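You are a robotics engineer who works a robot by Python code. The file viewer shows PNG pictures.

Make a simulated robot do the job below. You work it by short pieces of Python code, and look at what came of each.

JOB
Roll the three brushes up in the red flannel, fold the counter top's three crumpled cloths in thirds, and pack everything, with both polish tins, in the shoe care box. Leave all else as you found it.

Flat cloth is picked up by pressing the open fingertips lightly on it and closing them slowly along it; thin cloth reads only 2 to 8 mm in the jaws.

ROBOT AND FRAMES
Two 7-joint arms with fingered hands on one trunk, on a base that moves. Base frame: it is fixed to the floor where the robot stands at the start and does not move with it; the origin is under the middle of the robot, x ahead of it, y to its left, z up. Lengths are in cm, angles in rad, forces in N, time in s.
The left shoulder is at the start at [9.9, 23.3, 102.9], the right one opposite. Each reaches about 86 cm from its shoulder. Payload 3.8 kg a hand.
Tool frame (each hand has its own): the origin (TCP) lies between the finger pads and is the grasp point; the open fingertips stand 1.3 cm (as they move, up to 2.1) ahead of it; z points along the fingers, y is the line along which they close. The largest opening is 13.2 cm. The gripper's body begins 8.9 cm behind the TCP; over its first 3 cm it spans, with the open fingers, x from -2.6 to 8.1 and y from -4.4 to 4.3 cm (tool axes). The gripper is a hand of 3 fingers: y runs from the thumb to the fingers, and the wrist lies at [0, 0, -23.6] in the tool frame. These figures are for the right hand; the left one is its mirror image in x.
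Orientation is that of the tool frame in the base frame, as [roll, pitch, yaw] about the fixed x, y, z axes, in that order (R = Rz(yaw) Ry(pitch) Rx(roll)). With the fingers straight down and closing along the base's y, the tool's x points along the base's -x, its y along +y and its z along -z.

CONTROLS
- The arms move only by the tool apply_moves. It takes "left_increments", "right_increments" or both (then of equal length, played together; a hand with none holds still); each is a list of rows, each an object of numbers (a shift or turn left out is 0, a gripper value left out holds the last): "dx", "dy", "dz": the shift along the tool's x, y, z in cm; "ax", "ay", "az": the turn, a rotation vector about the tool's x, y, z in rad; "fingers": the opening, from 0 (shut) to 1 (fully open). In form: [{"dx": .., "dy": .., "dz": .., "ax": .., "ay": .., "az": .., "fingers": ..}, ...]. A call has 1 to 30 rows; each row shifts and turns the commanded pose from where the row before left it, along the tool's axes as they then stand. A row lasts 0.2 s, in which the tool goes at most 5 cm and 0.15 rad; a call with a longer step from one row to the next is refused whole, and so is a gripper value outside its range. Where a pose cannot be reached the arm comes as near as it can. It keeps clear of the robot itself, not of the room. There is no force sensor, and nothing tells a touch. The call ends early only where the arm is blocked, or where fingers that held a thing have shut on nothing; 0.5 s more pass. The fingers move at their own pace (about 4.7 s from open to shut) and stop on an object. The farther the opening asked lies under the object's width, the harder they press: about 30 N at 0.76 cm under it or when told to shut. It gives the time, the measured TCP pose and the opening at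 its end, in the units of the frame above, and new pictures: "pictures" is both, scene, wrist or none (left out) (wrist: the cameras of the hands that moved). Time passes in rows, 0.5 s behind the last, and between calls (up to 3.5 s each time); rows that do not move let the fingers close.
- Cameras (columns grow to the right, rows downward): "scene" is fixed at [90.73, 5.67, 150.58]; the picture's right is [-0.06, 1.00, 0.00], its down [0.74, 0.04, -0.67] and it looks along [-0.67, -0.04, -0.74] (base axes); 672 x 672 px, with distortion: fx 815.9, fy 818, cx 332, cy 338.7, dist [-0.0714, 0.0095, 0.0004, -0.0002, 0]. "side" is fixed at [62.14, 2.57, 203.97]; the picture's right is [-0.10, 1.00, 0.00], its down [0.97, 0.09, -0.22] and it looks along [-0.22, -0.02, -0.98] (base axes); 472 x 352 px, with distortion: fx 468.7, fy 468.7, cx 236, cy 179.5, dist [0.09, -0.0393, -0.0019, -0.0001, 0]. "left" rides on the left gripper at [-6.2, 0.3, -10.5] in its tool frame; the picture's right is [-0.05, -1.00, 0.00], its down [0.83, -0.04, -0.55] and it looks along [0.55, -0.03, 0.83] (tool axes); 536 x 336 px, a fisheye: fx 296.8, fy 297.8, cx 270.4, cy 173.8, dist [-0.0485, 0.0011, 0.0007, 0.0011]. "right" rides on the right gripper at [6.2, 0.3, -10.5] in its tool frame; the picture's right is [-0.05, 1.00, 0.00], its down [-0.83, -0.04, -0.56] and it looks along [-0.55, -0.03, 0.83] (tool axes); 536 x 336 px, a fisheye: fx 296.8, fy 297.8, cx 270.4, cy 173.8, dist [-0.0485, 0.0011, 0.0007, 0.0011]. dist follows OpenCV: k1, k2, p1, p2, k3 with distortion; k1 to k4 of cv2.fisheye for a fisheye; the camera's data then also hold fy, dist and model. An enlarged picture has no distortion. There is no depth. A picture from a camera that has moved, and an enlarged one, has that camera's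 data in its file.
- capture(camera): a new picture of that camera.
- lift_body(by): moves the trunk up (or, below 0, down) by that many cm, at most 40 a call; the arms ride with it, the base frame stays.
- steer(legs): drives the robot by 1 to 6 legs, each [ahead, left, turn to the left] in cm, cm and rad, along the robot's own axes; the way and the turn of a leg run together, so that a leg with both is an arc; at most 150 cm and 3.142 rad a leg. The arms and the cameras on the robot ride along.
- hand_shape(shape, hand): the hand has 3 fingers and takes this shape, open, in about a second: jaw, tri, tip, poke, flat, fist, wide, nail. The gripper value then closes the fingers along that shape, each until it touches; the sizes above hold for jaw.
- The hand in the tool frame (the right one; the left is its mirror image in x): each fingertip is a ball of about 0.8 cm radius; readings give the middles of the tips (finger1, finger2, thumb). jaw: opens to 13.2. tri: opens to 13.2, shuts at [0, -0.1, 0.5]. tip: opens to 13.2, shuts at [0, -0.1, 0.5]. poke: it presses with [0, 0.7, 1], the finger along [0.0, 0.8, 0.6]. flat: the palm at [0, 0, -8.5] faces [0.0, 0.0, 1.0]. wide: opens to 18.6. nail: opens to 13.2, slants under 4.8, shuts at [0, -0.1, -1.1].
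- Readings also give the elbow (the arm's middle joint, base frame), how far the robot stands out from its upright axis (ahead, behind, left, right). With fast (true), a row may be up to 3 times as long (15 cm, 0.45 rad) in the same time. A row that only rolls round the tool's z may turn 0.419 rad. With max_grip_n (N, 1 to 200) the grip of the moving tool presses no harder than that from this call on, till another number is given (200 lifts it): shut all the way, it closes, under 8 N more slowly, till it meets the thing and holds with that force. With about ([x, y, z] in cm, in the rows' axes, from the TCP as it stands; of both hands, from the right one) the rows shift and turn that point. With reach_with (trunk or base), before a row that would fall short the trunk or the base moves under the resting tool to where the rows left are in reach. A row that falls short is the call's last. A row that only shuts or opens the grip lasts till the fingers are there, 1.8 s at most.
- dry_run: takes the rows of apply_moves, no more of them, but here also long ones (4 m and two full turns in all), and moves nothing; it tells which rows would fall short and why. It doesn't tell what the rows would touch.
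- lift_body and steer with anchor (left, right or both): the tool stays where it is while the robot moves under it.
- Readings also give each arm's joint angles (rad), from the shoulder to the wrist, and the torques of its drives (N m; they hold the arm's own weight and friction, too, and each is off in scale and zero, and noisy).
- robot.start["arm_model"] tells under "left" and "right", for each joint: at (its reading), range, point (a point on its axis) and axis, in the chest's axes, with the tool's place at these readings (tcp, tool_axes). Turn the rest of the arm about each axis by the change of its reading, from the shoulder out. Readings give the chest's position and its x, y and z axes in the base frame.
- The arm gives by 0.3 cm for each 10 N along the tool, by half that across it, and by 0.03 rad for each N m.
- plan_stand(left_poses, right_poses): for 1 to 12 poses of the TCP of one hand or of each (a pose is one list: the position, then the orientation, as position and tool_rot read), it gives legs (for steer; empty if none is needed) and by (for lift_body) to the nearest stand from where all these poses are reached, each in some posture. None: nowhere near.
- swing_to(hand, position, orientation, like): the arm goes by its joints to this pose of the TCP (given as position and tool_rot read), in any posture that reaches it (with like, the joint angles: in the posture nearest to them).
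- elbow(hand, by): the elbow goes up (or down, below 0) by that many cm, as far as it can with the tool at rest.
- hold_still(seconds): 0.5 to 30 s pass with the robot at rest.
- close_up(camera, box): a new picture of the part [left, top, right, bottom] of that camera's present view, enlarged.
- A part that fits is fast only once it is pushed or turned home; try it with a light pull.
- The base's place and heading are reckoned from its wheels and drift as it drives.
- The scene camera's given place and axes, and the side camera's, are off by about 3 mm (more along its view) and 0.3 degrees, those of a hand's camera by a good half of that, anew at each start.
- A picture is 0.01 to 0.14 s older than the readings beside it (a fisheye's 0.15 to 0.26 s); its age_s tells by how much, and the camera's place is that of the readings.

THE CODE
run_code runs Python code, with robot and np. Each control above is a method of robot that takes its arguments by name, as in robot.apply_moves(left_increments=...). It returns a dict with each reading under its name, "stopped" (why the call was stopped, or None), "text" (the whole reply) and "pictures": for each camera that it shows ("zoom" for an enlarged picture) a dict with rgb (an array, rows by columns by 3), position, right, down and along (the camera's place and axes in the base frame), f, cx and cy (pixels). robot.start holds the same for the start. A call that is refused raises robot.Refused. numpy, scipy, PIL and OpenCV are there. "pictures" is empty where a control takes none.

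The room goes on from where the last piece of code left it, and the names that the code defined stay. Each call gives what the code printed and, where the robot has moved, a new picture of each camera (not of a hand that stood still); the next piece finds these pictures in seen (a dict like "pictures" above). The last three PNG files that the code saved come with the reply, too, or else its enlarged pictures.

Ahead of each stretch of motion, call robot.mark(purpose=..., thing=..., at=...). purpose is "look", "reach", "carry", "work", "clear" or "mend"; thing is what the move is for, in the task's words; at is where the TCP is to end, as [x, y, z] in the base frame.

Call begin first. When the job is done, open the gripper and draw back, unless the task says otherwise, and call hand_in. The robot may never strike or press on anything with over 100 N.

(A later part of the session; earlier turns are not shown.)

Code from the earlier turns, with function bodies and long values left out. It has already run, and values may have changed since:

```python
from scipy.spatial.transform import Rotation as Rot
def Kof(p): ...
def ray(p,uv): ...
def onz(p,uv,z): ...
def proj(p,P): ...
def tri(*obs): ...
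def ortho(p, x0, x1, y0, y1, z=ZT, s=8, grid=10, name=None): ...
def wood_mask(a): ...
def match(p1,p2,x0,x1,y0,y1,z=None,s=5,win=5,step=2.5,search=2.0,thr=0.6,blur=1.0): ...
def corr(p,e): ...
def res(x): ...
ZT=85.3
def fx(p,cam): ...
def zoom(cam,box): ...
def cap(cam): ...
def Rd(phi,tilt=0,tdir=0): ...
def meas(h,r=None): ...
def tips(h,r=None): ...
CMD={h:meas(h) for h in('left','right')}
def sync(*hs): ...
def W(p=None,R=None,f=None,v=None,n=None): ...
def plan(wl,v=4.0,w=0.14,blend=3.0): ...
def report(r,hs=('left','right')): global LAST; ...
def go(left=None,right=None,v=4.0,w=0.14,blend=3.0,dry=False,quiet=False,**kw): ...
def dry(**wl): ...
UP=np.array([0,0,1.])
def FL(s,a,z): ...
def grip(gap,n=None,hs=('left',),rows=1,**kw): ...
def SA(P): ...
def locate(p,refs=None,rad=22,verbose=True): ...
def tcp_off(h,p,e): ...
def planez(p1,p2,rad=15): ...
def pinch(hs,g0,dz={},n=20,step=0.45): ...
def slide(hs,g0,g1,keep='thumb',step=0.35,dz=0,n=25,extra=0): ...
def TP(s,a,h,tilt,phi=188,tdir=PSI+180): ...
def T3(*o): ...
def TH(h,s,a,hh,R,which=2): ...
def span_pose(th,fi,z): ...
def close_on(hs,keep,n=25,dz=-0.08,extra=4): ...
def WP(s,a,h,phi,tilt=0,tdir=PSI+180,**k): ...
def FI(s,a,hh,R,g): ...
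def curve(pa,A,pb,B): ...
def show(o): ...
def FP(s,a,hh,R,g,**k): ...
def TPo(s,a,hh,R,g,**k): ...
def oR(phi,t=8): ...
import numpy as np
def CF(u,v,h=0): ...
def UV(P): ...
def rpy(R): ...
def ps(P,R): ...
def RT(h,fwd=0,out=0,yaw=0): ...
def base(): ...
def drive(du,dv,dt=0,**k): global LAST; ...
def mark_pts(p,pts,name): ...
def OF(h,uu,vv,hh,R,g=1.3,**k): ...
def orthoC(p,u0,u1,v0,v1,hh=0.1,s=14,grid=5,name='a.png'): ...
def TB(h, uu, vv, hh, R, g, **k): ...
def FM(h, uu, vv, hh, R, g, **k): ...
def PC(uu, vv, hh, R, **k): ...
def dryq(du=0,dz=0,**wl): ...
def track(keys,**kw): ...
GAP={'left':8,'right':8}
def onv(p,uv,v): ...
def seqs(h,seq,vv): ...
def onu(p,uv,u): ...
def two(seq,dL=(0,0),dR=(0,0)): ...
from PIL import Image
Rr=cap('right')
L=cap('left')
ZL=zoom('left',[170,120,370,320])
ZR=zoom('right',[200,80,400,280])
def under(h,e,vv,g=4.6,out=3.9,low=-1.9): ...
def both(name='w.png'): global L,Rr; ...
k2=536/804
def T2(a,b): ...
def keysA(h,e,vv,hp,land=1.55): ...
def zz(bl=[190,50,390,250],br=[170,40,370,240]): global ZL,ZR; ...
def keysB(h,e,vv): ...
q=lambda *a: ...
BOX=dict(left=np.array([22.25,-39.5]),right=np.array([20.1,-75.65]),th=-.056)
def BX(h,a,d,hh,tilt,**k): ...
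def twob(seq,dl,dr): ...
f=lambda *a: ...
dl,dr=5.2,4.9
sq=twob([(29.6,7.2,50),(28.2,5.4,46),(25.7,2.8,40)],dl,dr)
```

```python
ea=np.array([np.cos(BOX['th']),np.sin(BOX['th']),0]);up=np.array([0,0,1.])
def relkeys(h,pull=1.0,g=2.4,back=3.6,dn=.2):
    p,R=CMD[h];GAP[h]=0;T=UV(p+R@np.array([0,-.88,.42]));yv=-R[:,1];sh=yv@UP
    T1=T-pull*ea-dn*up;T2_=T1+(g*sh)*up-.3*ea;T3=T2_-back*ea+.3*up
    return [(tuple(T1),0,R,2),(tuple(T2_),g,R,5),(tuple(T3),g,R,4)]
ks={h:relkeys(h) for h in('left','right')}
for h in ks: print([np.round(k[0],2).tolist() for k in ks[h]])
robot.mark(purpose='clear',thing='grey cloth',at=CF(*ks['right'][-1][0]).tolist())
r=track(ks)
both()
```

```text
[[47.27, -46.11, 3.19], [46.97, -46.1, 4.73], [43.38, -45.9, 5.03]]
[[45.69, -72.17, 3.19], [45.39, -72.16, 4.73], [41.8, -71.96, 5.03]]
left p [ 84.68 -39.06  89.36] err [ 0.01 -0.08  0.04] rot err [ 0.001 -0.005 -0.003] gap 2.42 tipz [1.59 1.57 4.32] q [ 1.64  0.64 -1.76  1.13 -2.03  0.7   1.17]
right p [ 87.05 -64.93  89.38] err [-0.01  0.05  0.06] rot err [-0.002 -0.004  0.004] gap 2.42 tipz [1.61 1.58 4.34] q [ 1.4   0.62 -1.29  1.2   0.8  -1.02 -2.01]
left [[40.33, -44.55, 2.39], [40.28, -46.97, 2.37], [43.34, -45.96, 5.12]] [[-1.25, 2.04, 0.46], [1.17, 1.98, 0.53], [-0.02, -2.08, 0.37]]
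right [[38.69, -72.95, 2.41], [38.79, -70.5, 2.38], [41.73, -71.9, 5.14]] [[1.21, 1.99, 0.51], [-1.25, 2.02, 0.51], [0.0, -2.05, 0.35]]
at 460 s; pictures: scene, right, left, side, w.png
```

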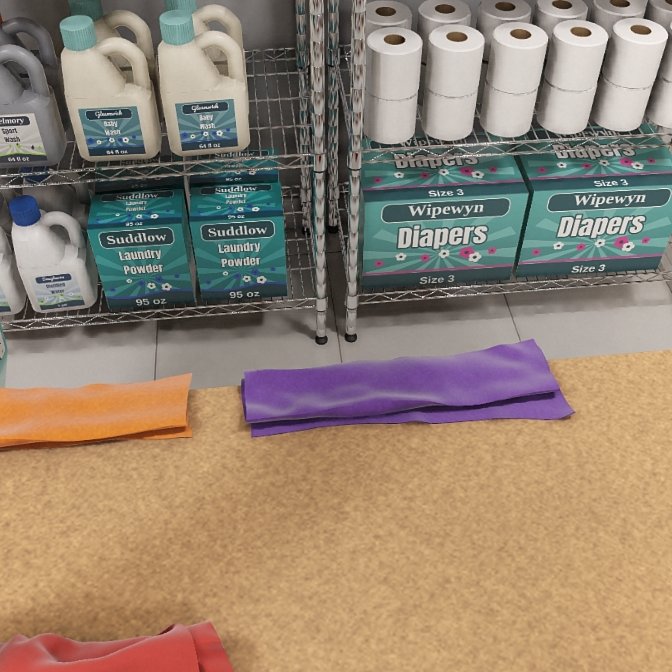

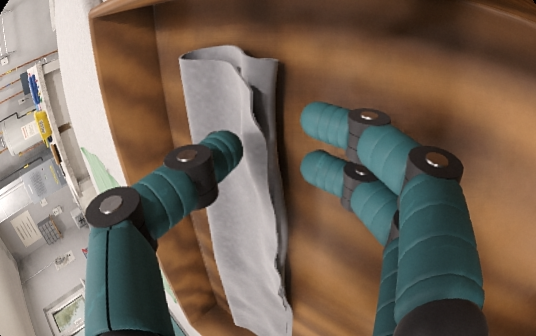

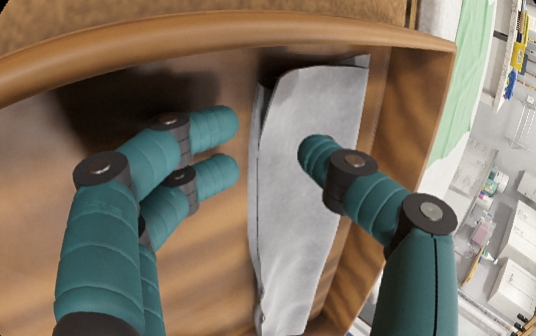

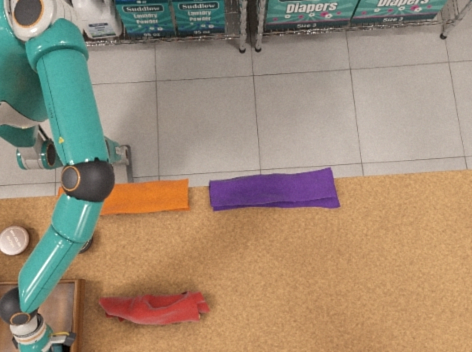

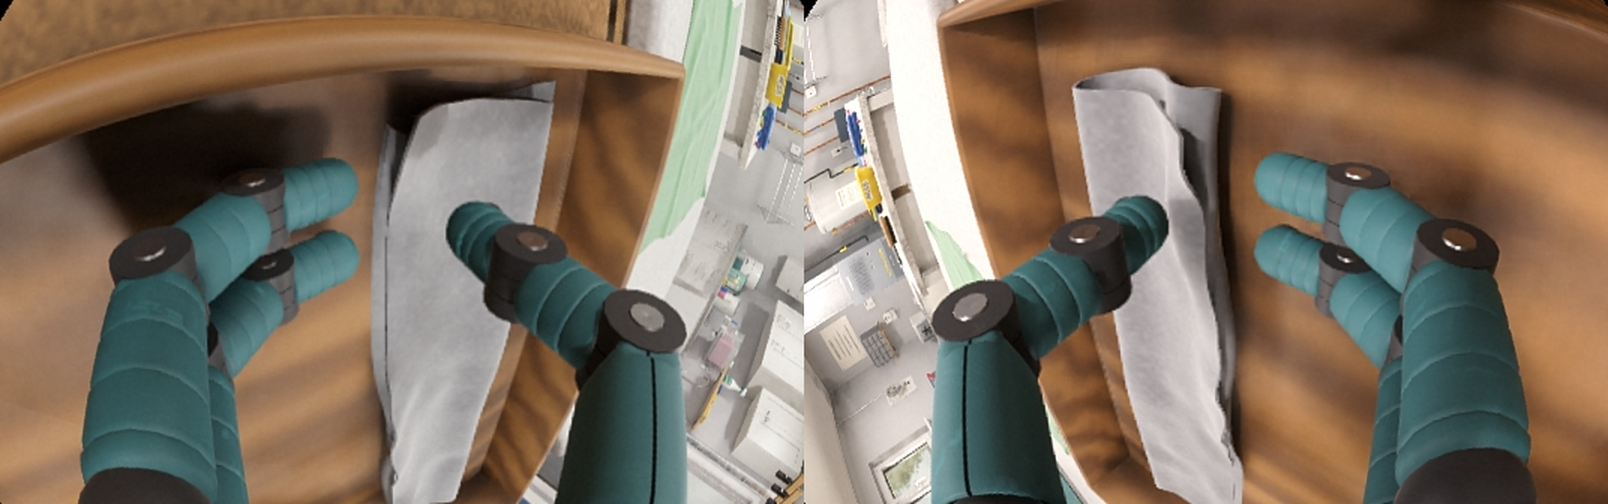

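```python
orthoC(L,36,60,-62,-36,1.3,s=22,name='a.png');orthoC(Rr,36,60,-82,-56,1.3,s=22,name='b.png')
A=np.hstack([np.array(Image.open('b.png')),np.array(Image.open('a.png'))]);Image.fromarray(A).save('a.png')
Z=zoom('scene',[220,290,600,480]);Image.fromarray(Z['rgb']).resize((1344,int(1344*Z['rgb'].shape[0]/Z['rgb'].shape[1])),Image.LANCZOS).save('z.png')
S=cap('side');orthoC(S,-8,14,-50,32,0.5,s=18,name='b.png')
```

```text
at 460 s; pictures: a.png, z.png, b.png
```

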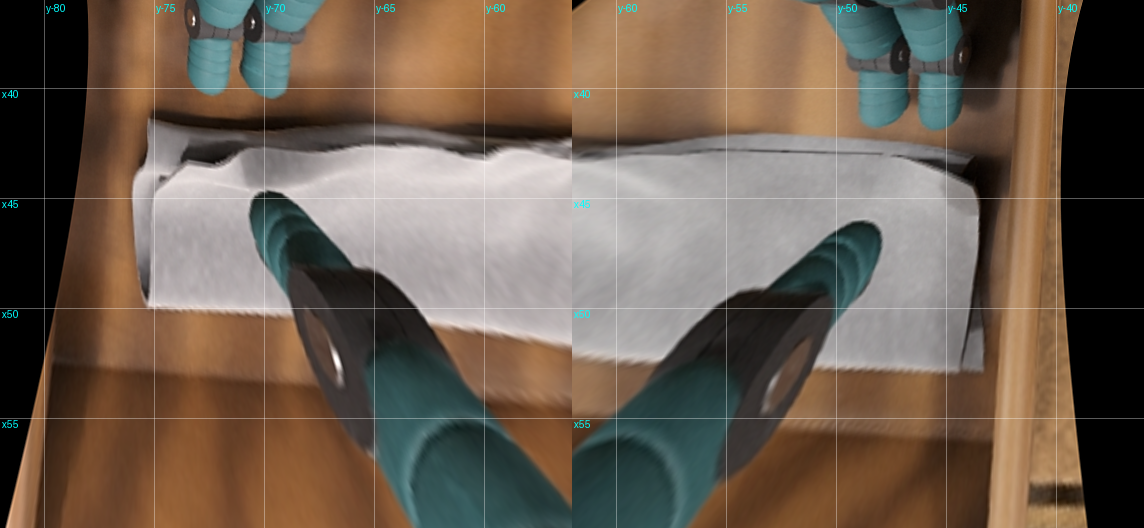

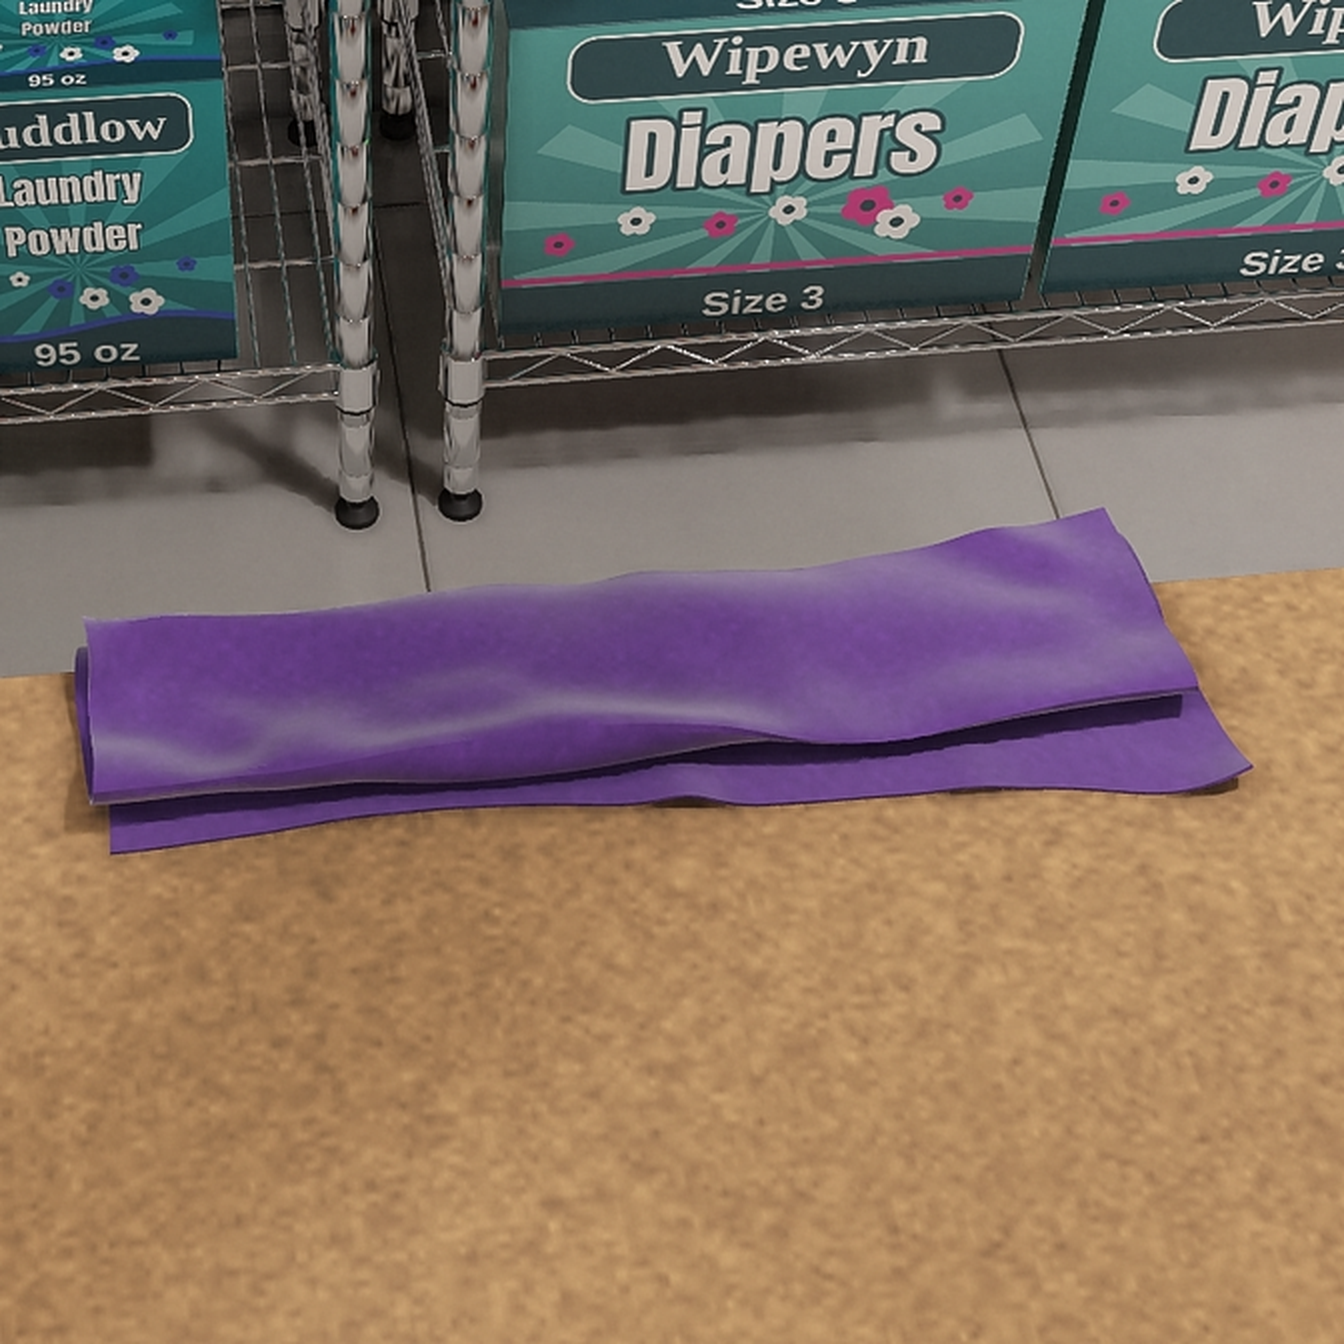

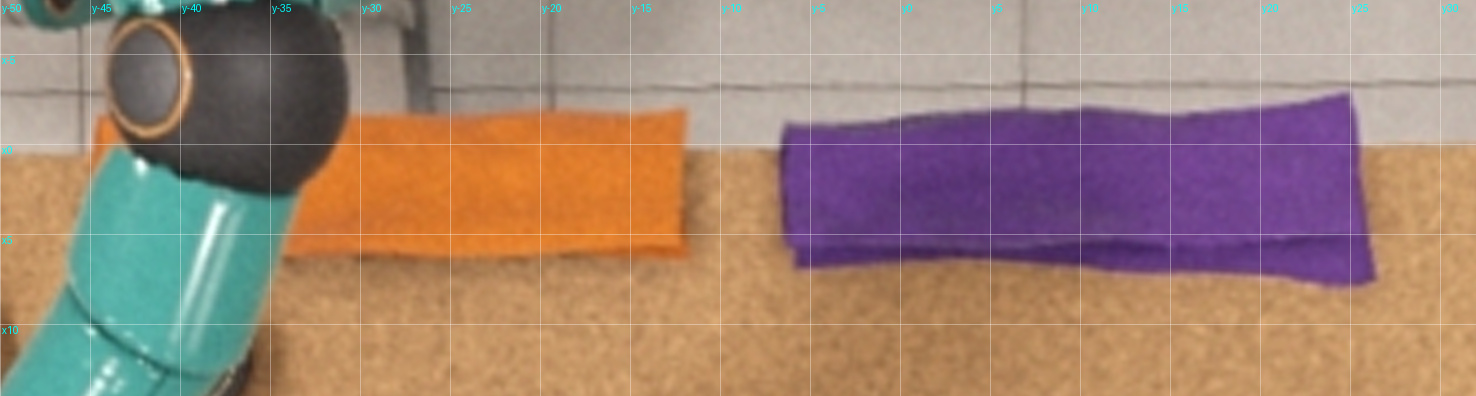

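```python
def rel2(seq,g,hv=13.1):
    b=base();Rz=Rot.from_rotvec(b[2]*UP).as_matrix();o={}
    for h in('left','right'):
        s=1 if h=='left' else -1;o[h]=[]
        for a,hh,t in seq:
            p=np.array(b[:2])+Rz[:2,:2]@np.array([a,s*hv]);o[h].append(PC(p[0],p[1],hh,Rz@RT(h,t),f=g))
    return o
sq=rel2([(66.5,10.5,42),(52.5,12.5,43)],4.6)
if dryq(**sq):
    robot.mark(purpose='reach',thing='purple cloth',at=CF(-.5,-5,1).tolist())
    r=go(**sq,v=3.0)
    r=drive(-16.8,66,-base()[2])
    both();print(UV(tips('left')),UV(tips('right')))
```

```text
ok
left p [ 66.26 -41.85  98.2 ] err [-0.04 -0.04  0.07] rot err [-0.005 -0.001 -0.003] gap 4.59 tipz [ 9.61  9.53 13.98] q [ 1.82  1.   -1.76  2.12 -2.33  1.16  1.78]
right p [ 69.94 -67.82  98.25] err [-0.04 -0.07  0.12] rot err [ 0.    -0.003 -0.001] gap 4.59 tipz [ 9.6   9.66 13.97] q [ 1.39  0.98 -1.23  2.12  0.73 -1.44 -1.64]
base [-4.645e+01  5.380e+00 -1.000e-02] None [56.0, 28.0, 47.0, 48.0]
[[ 4.16 19.23 10.36]
 [ 4.16 16.84 10.33]
 [ 8.71 17.96 14.72]] [[ 3.94 -9.27 10.37]
 [ 3.92 -6.98 10.42]
 [ 8.44 -8.19 14.72]]
at 468 s; pictures: scene, right, left, side, w.png
```

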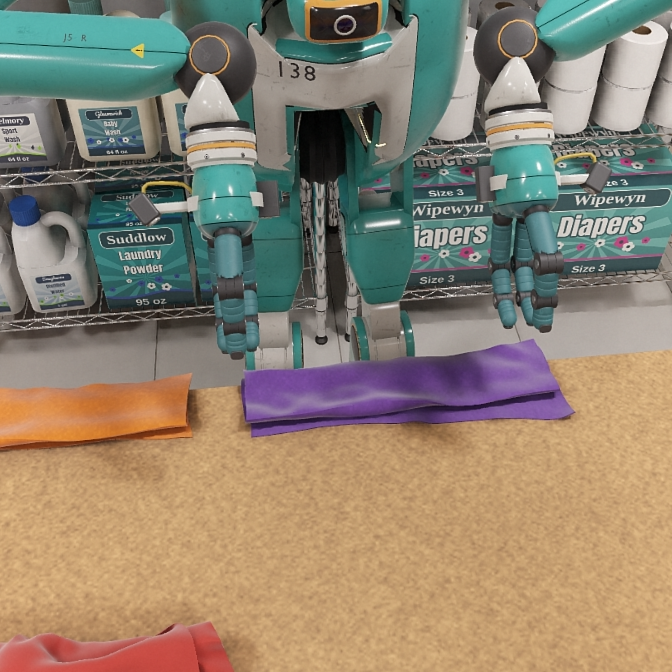

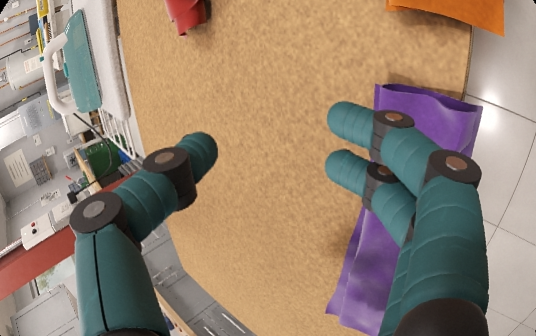

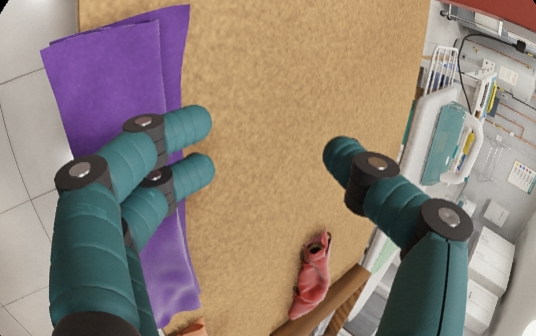

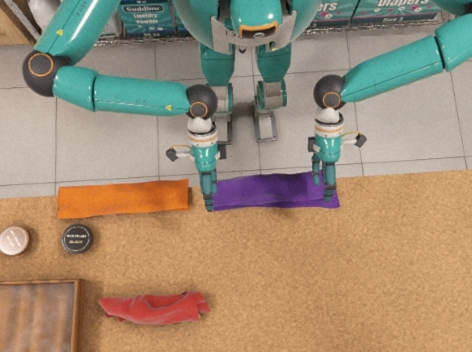

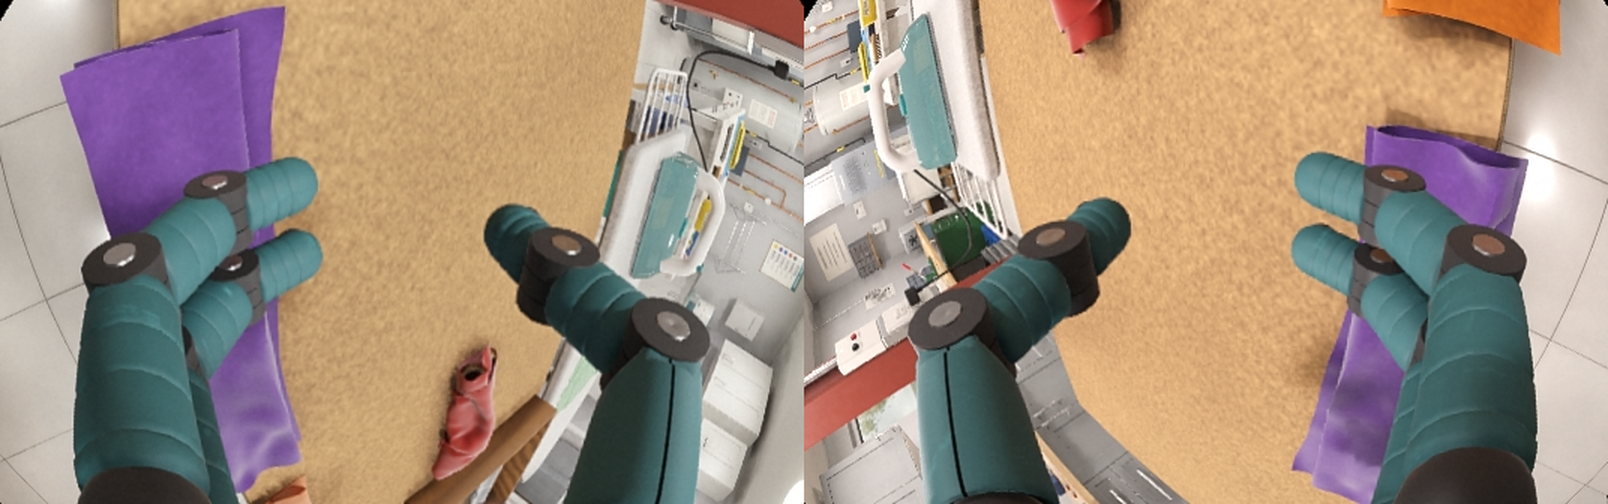

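```python
orthoC(L,-8,12,10,30,0.0,s=30,name='a.png');orthoC(Rr,-8,12,-17,3,0.0,s=30,name='b.png')
A=np.hstack([np.array(Image.open('b.png')),np.array(Image.open('a.png'))]);Image.fromarray(A).save('a.png')
zz([20,0,220,200],[340,40,536,236]);ZL0,ZR0,L0,R0=ZL,ZR,L,Rr
print(UV(L['position']),UV(Rr['position']))
```

```text
[-1.16 24.21 20.28] [ -1.63 -14.28  20.39]
at 468 s; pictures: b.png, a.png, w.png
```

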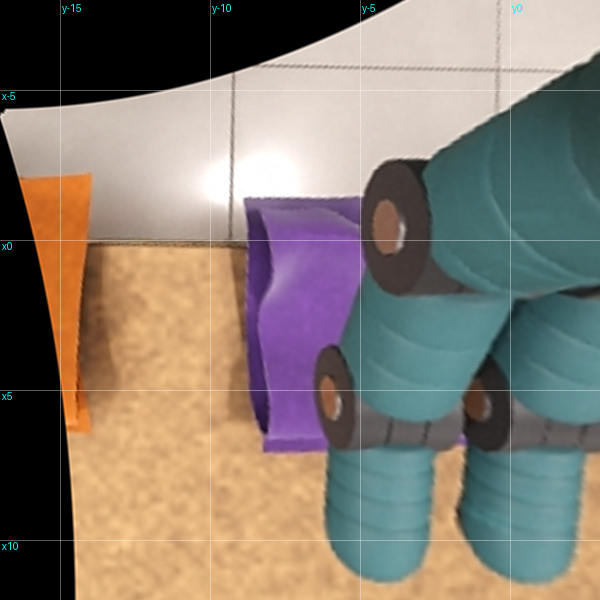

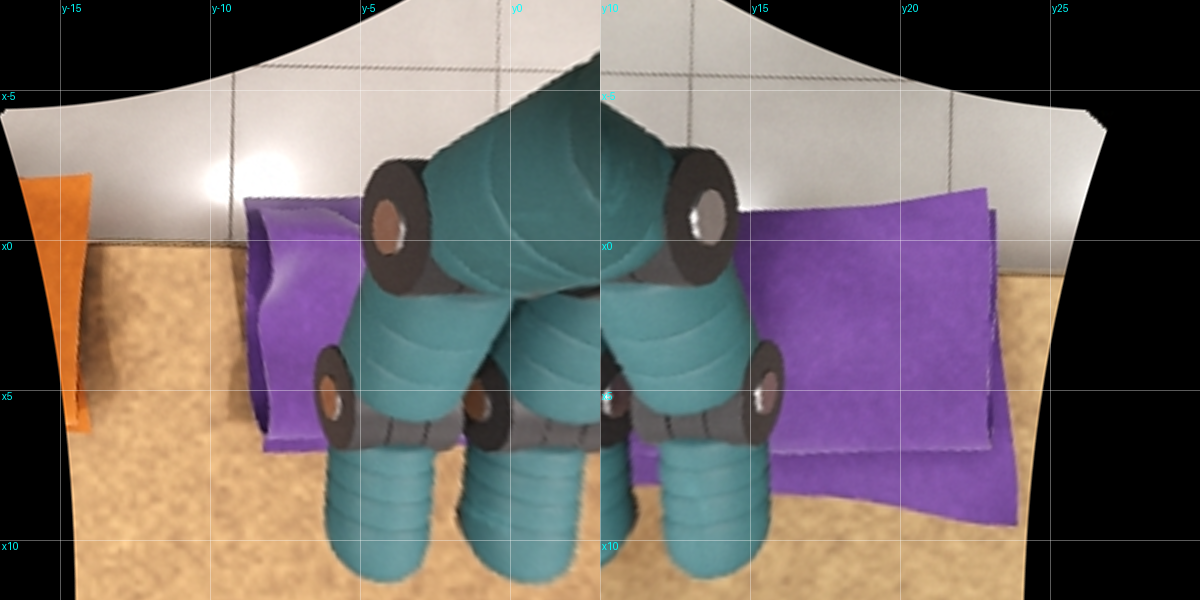

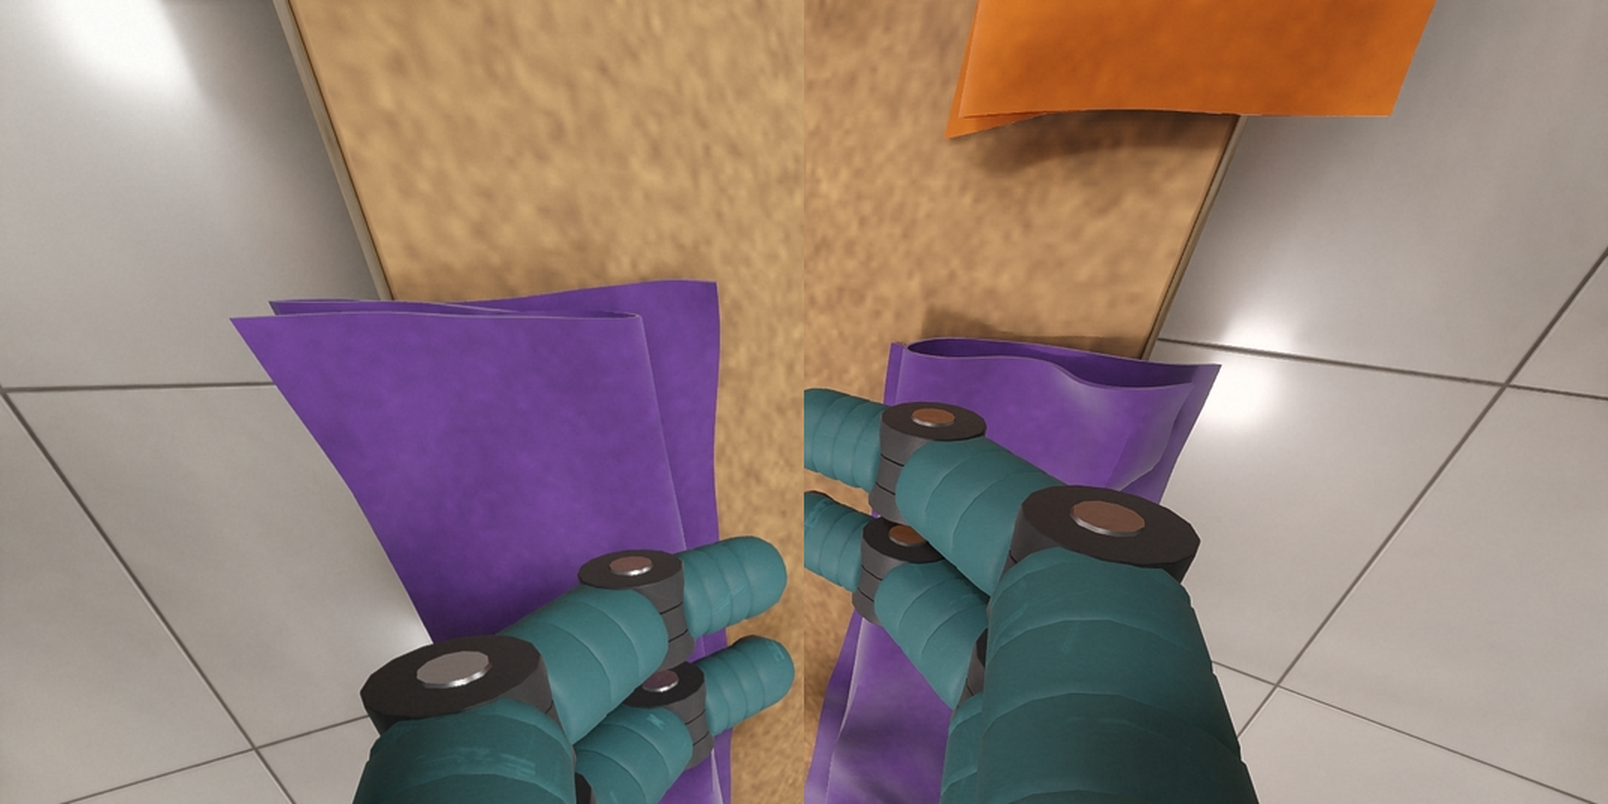

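```python
eL,eR=1.1,0.2;vR,vL=-5.4,20.0
def down(h,e,vv,out,low=-2.3,g=5.2):
    R=RT(h,46)
    return [FM(h,e-out+.3,vv,3.6,RT(h,43),g,f=g),FM(h,e-out,vv,low,R,g,f=g)]
wl=down('left',eL,vL,4.2);wr=down('right',eR,vR,3.6)
if dryq(left=wl,right=wr):
    robot.mark(purpose='reach',thing='purple cloth',at=CF(eR-.3,vR,1.2).tolist())
    r=go(left=wl,right=wr,v=1.6,blend=1.5)
    both('a.png');zz([200,40,400,240],[170,40,370,240]);print(UV(tips('left')),UV(tips('right')))
```

```text
ok
left p [32.56 19.63 85.81] err [-0.06  0.02 -0.02] rot err [-0.002 -0.    -0.001] gap 5.12 tipz [-3.08 -2.97  1.93] q [ 1.52  0.92 -1.89  2.25 -2.83  1.35  2.09]
right p [36.23 -5.6  85.87] err [ 0.06 -0.06  0.04] rot err [-0.001  0.     0.002] gap 5.12 tipz [-2.98 -2.95  2.04] q [ 1.17  0.82 -1.46  2.2   0.28 -1.52 -1.4 ]
[[-3.16 21.24 -2.28]
 [-3.03 18.76 -2.17]
 [ 1.57 20.    2.73]] [[-3.2  -6.6  -2.18]
 [-3.34 -4.33 -2.15]
 [ 1.35 -5.45  2.84]]
at 471 s; pictures: scene, right, left, side, a.png, w.png
```

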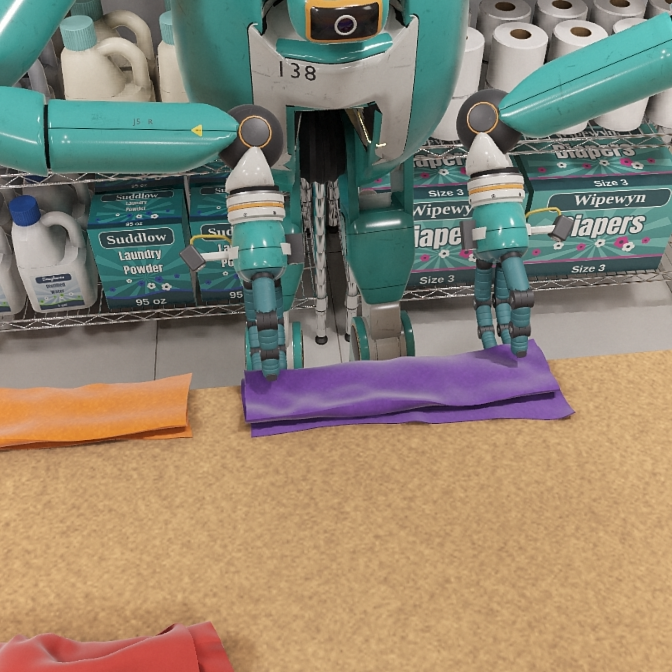

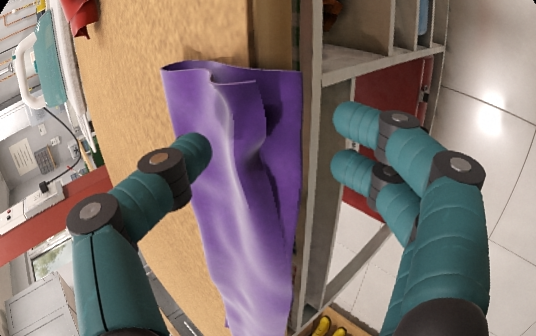

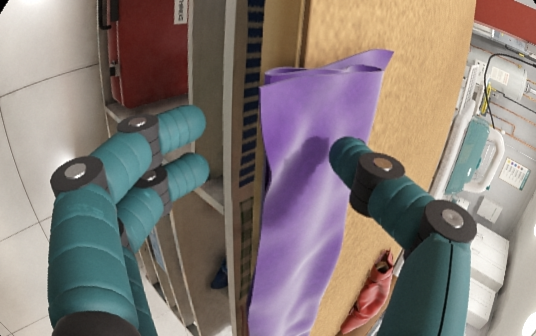

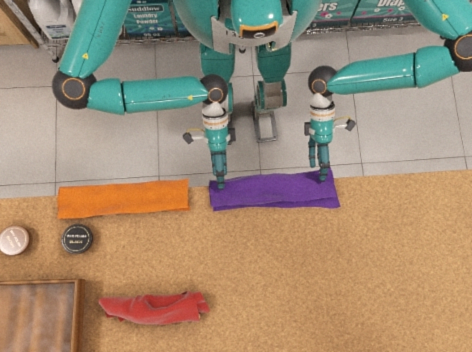

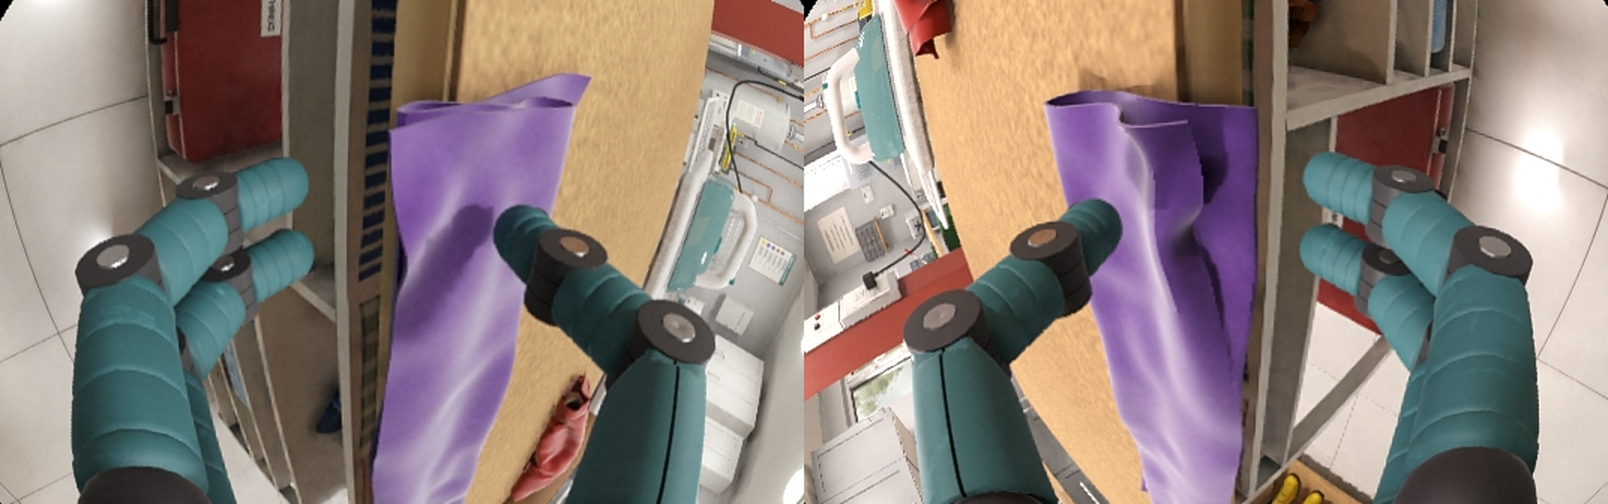

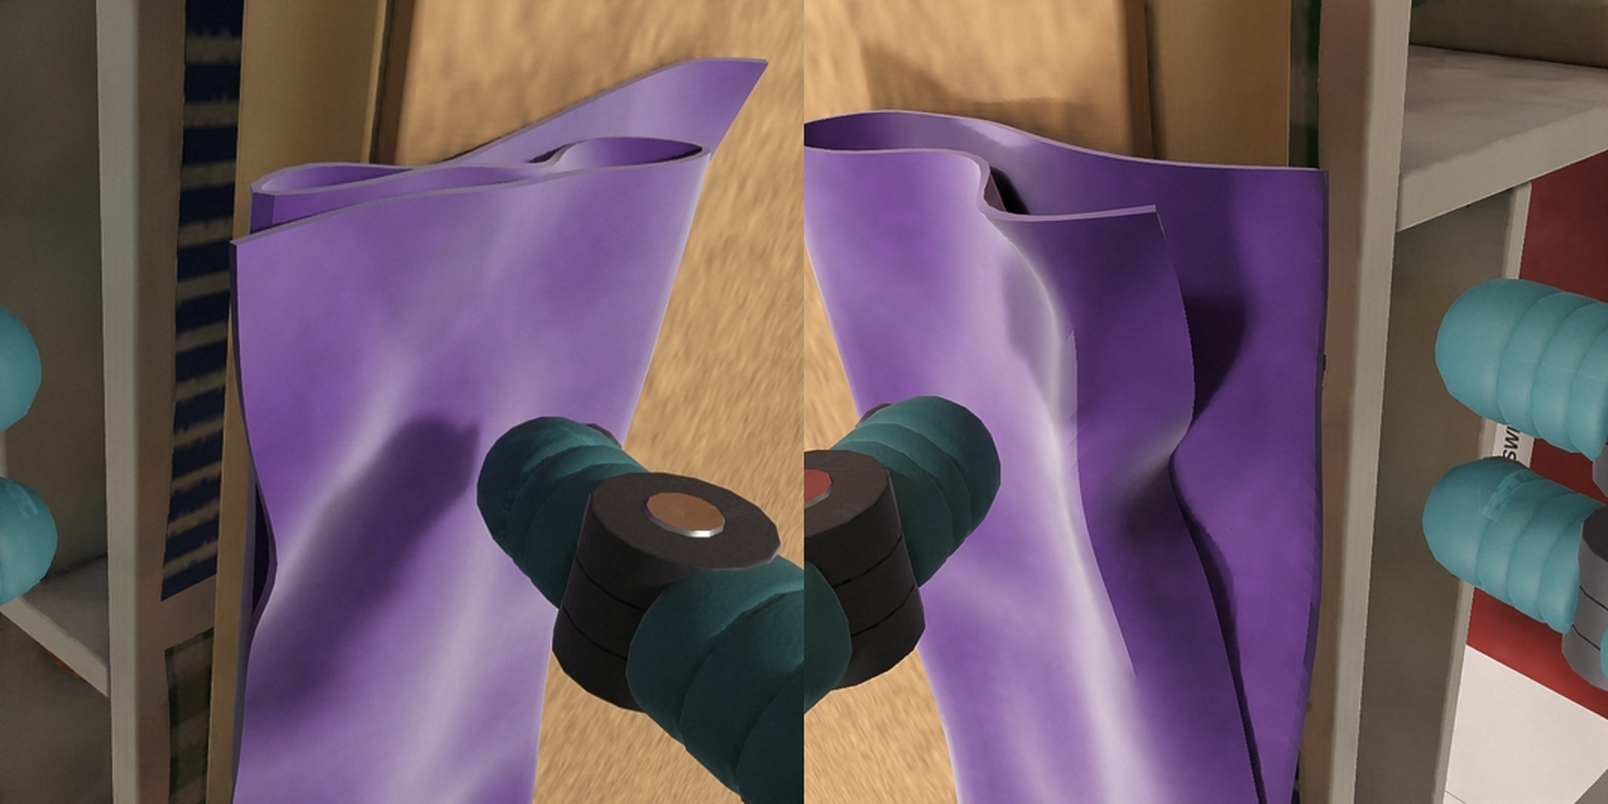

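```python
def zr(x,y): return [(x-804)*k2,y*k2]
def zl(x,y): return [x*k2,y*k2]
print('R fold corner',T2((ZR0,zr(1221,365)),(ZR,zr(1326,171))))
print('R top corner',T2((ZR0,zr(1190,383)),(ZR,zr(1157,208))))
print('R arch',T2((ZR0,zr(1060,372)),(ZR,zr(980,175))))
print('L top corner',T2((ZL0,zl(231,319)),(ZL,zl(233,243))))
print('L fold corner',T2((ZL0,zl(270,302)),(ZL,zl(252,186))))
print('edges',UV(onz(ZL,zl(380,80),ZT-.1)),UV(onz(ZR,zr(1148,80),ZT-.1)))
for y in (300,430,550,700):
    print('R fold edge',onu(ZR,zr(1326-(y-170)*.02,y),-1.4),'top edge',onu(ZR,zr({300:1180,430:1187,550:1203,700:1245}[y],y),-.8))
```

```text
R fold corner ([-1.44, -8.57, -1.39], [0.08, 0.08])
R top corner ([-1.03, -8.6, 0.74], [0.07, 0.07])
R arch ([1.73, -8.53, 1.04], [0.12, 0.12])
L top corner ([-1.68, 22.95, 0.34], [0.08, 0.08])
L fold corner ([-0.96, 23.26, -0.15], [0.11, 0.11])
edges [ 0.98 24.24 -0.1 ] [-0.08 -9.66 -0.1 ]
R fold edge [-1.4  -7.16 -1.43] top edge [-0.8  -7.53  0.29]
R fold edge [-1.4  -5.44 -1.42] top edge [-0.8  -5.93  0.32]
R fold edge [-1.4  -3.61 -1.4 ] top edge [-0.8  -4.13  0.18]
R fold edge [-1.4  -0.88 -1.37] top edge [-0.8  -1.11 -0.47]
at 471 s; pictures: none, as the robot has not moved
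```

```python
eL,eR=1.0,0.0
GAP['left']=GAP['right']=5.2
def fk(h,e,vv,uf,hf,g,n,t=46):
    R=RT(h,t);s=g+1.73
    return ((e+uf+s*np.cos(np.radians(90-t)),vv,hf+s*np.sin(np.radians(90-t))),g,R,n)
kr=[fk('right',eR,vR,-2.3,-2.75,5.2,2),fk('right',eR,vR,-1.0,-2.7,5.2,2),fk('right',eR,vR,-1.05,-1.15,2.7,5),fk('right',eR,vR,-1.25,-.95,1.35,3)]
kl=[fk('left',eL,vL,-2.6,-2.2,5.2,2),fk('left',eL,vL,-1.1,-1.9,5.0,2),fk('left',eL,vL,-1.1,-.5,2.6,5),fk('left',eL,vL,-1.15,-.2,1.35,3)]
print([np.round(k[0],2).tolist() for k in kr],[np.round(k[0],2).tolist() for k in kl])
r=track({'left':kl,'right':kr})
zz()
```

```text
[[2.69, -5.4, 2.06], [3.99, -5.4, 2.11], [2.14, -5.4, 1.93], [0.97, -5.4, 1.19]] [[3.39, 20.0, 2.61], [4.74, 20.0, 2.78], [3.01, 20.0, 2.51], [2.07, 20.0, 1.94]]
left p [34.33 19.98 86.36] err [-0.02  0.11 -0.05] rot err [-0.002 -0.    -0.001] gap 1.67 tipz [-1.09 -0.91  1.06] q [ 1.54  0.92 -1.88  2.21 -2.8   1.3   2.06]
right p [37.13 -5.47 85.74] err [ 0.02 -0.07  0.08] rot err [-0.     0.     0.002] gap 1.64 tipz [-1.4  -1.24  0.36] q [ 1.17  0.82 -1.45  2.17  0.28 -1.49 -1.41]
left [[-0.09, 21.21, -0.29], [0.15, 18.88, -0.11], [1.78, 20.05, 1.86]] [[-1.1, 1.51, 0.38], [1.23, 1.21, 0.43], [0.06, -1.34, 0.23]]
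right [[-1.04, -6.76, -0.6], [-0.92, -4.23, -0.44], [0.39, -5.55, 1.16]] [[1.29, 1.19, 0.26], [-1.24, 0.99, 0.24], [0.08, -1.07, 0.07]]
at 474 s; pictures: scene, right, left, side, w.png
```

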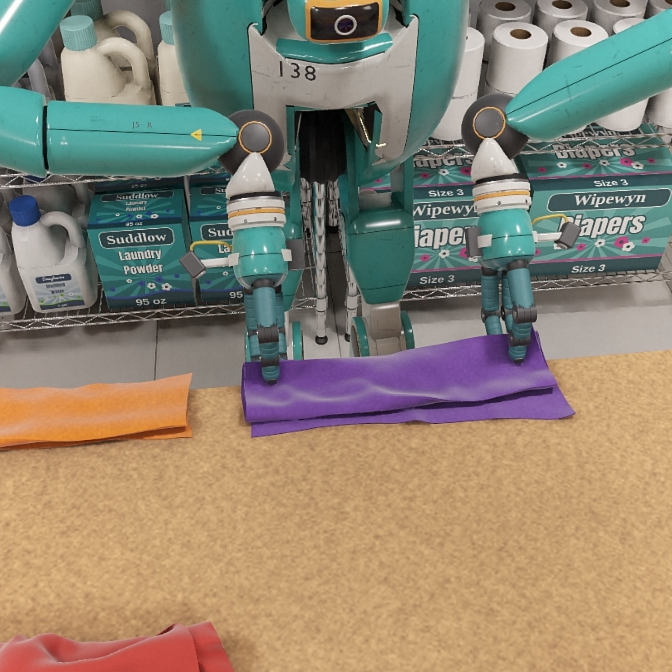

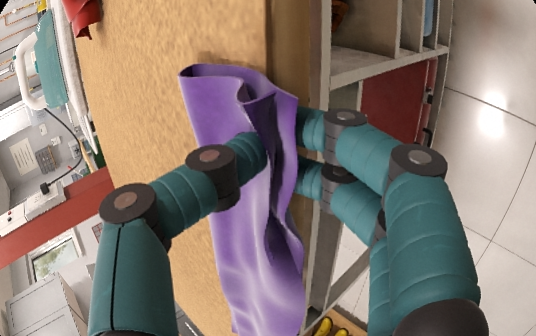

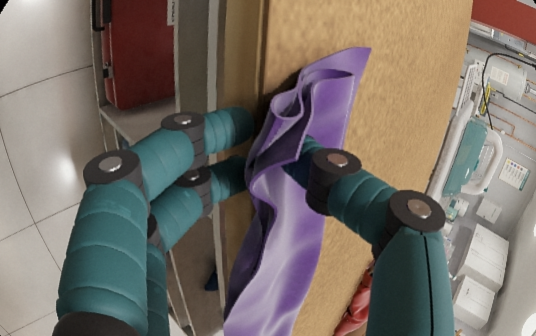

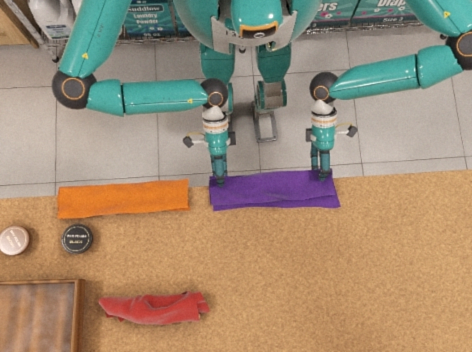

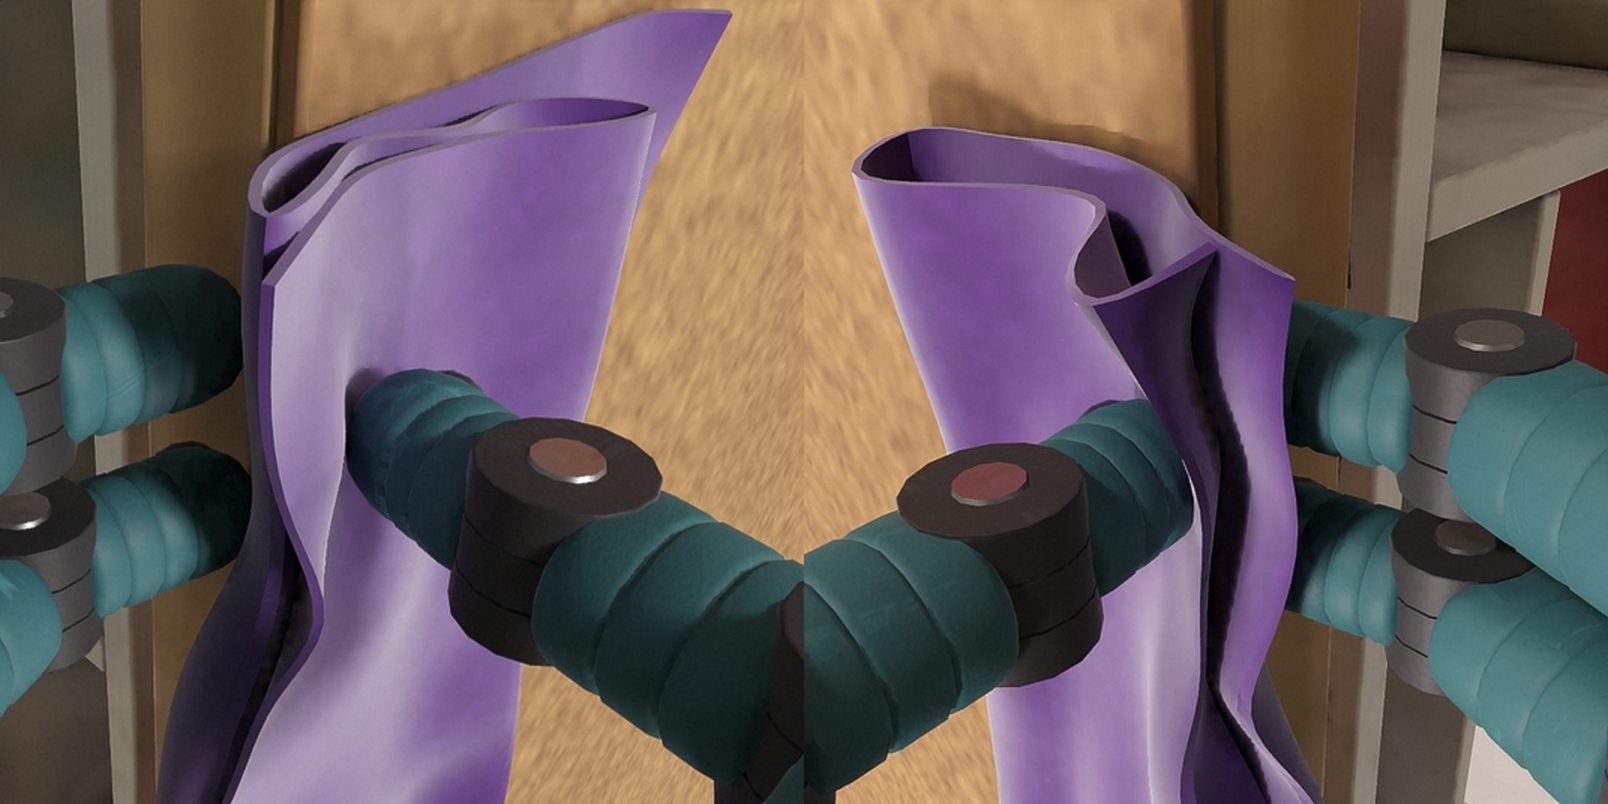

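```python
Rl=RT('left',46)
r=track({'left':[((eL+.7,vL,1.75),.4,Rl,2),((eL+.5,vL,1.7),-.35,Rl,2),((eL+.5,vL,1.7),-.35,Rl,2)],'right':keysB('right',eR,vR)},max_grip_n=15)
zz()
```

```text
left p [34.38 19.89 86.79] err [0.01 0.01 0.01] rot err [-0.002 -0.    -0.001] gap 0.34 tipz [-0.17 -0.03  1.05] q [ 1.55  0.93 -1.88  2.21 -2.79  1.3   2.05]
right p [37.2  -5.46 86.74] err [ 0.02 -0.07  0.01] rot err [-0.     0.     0.002] gap 0.65 tipz [-0.21 -0.2   1.13] q [ 1.19  0.82 -1.44  2.18  0.31 -1.51 -1.42]
left [[0.38, 21.21, 0.63], [0.52, 18.79, 0.77], [1.34, 20.02, 1.85]] [[-1.2, 0.85, 0.35], [1.22, 0.66, 0.36], [-0.01, -0.69, 0.2]]
right [[-0.64, -6.6, 0.59], [-0.6, -4.28, 0.6], [0.42, -5.55, 1.93]] [[1.13, 0.83, 0.37], [-1.19, 0.79, 0.39], [0.08, -0.88, 0.2]]
at 476 s; pictures: scene, right, left, side, w.png
```

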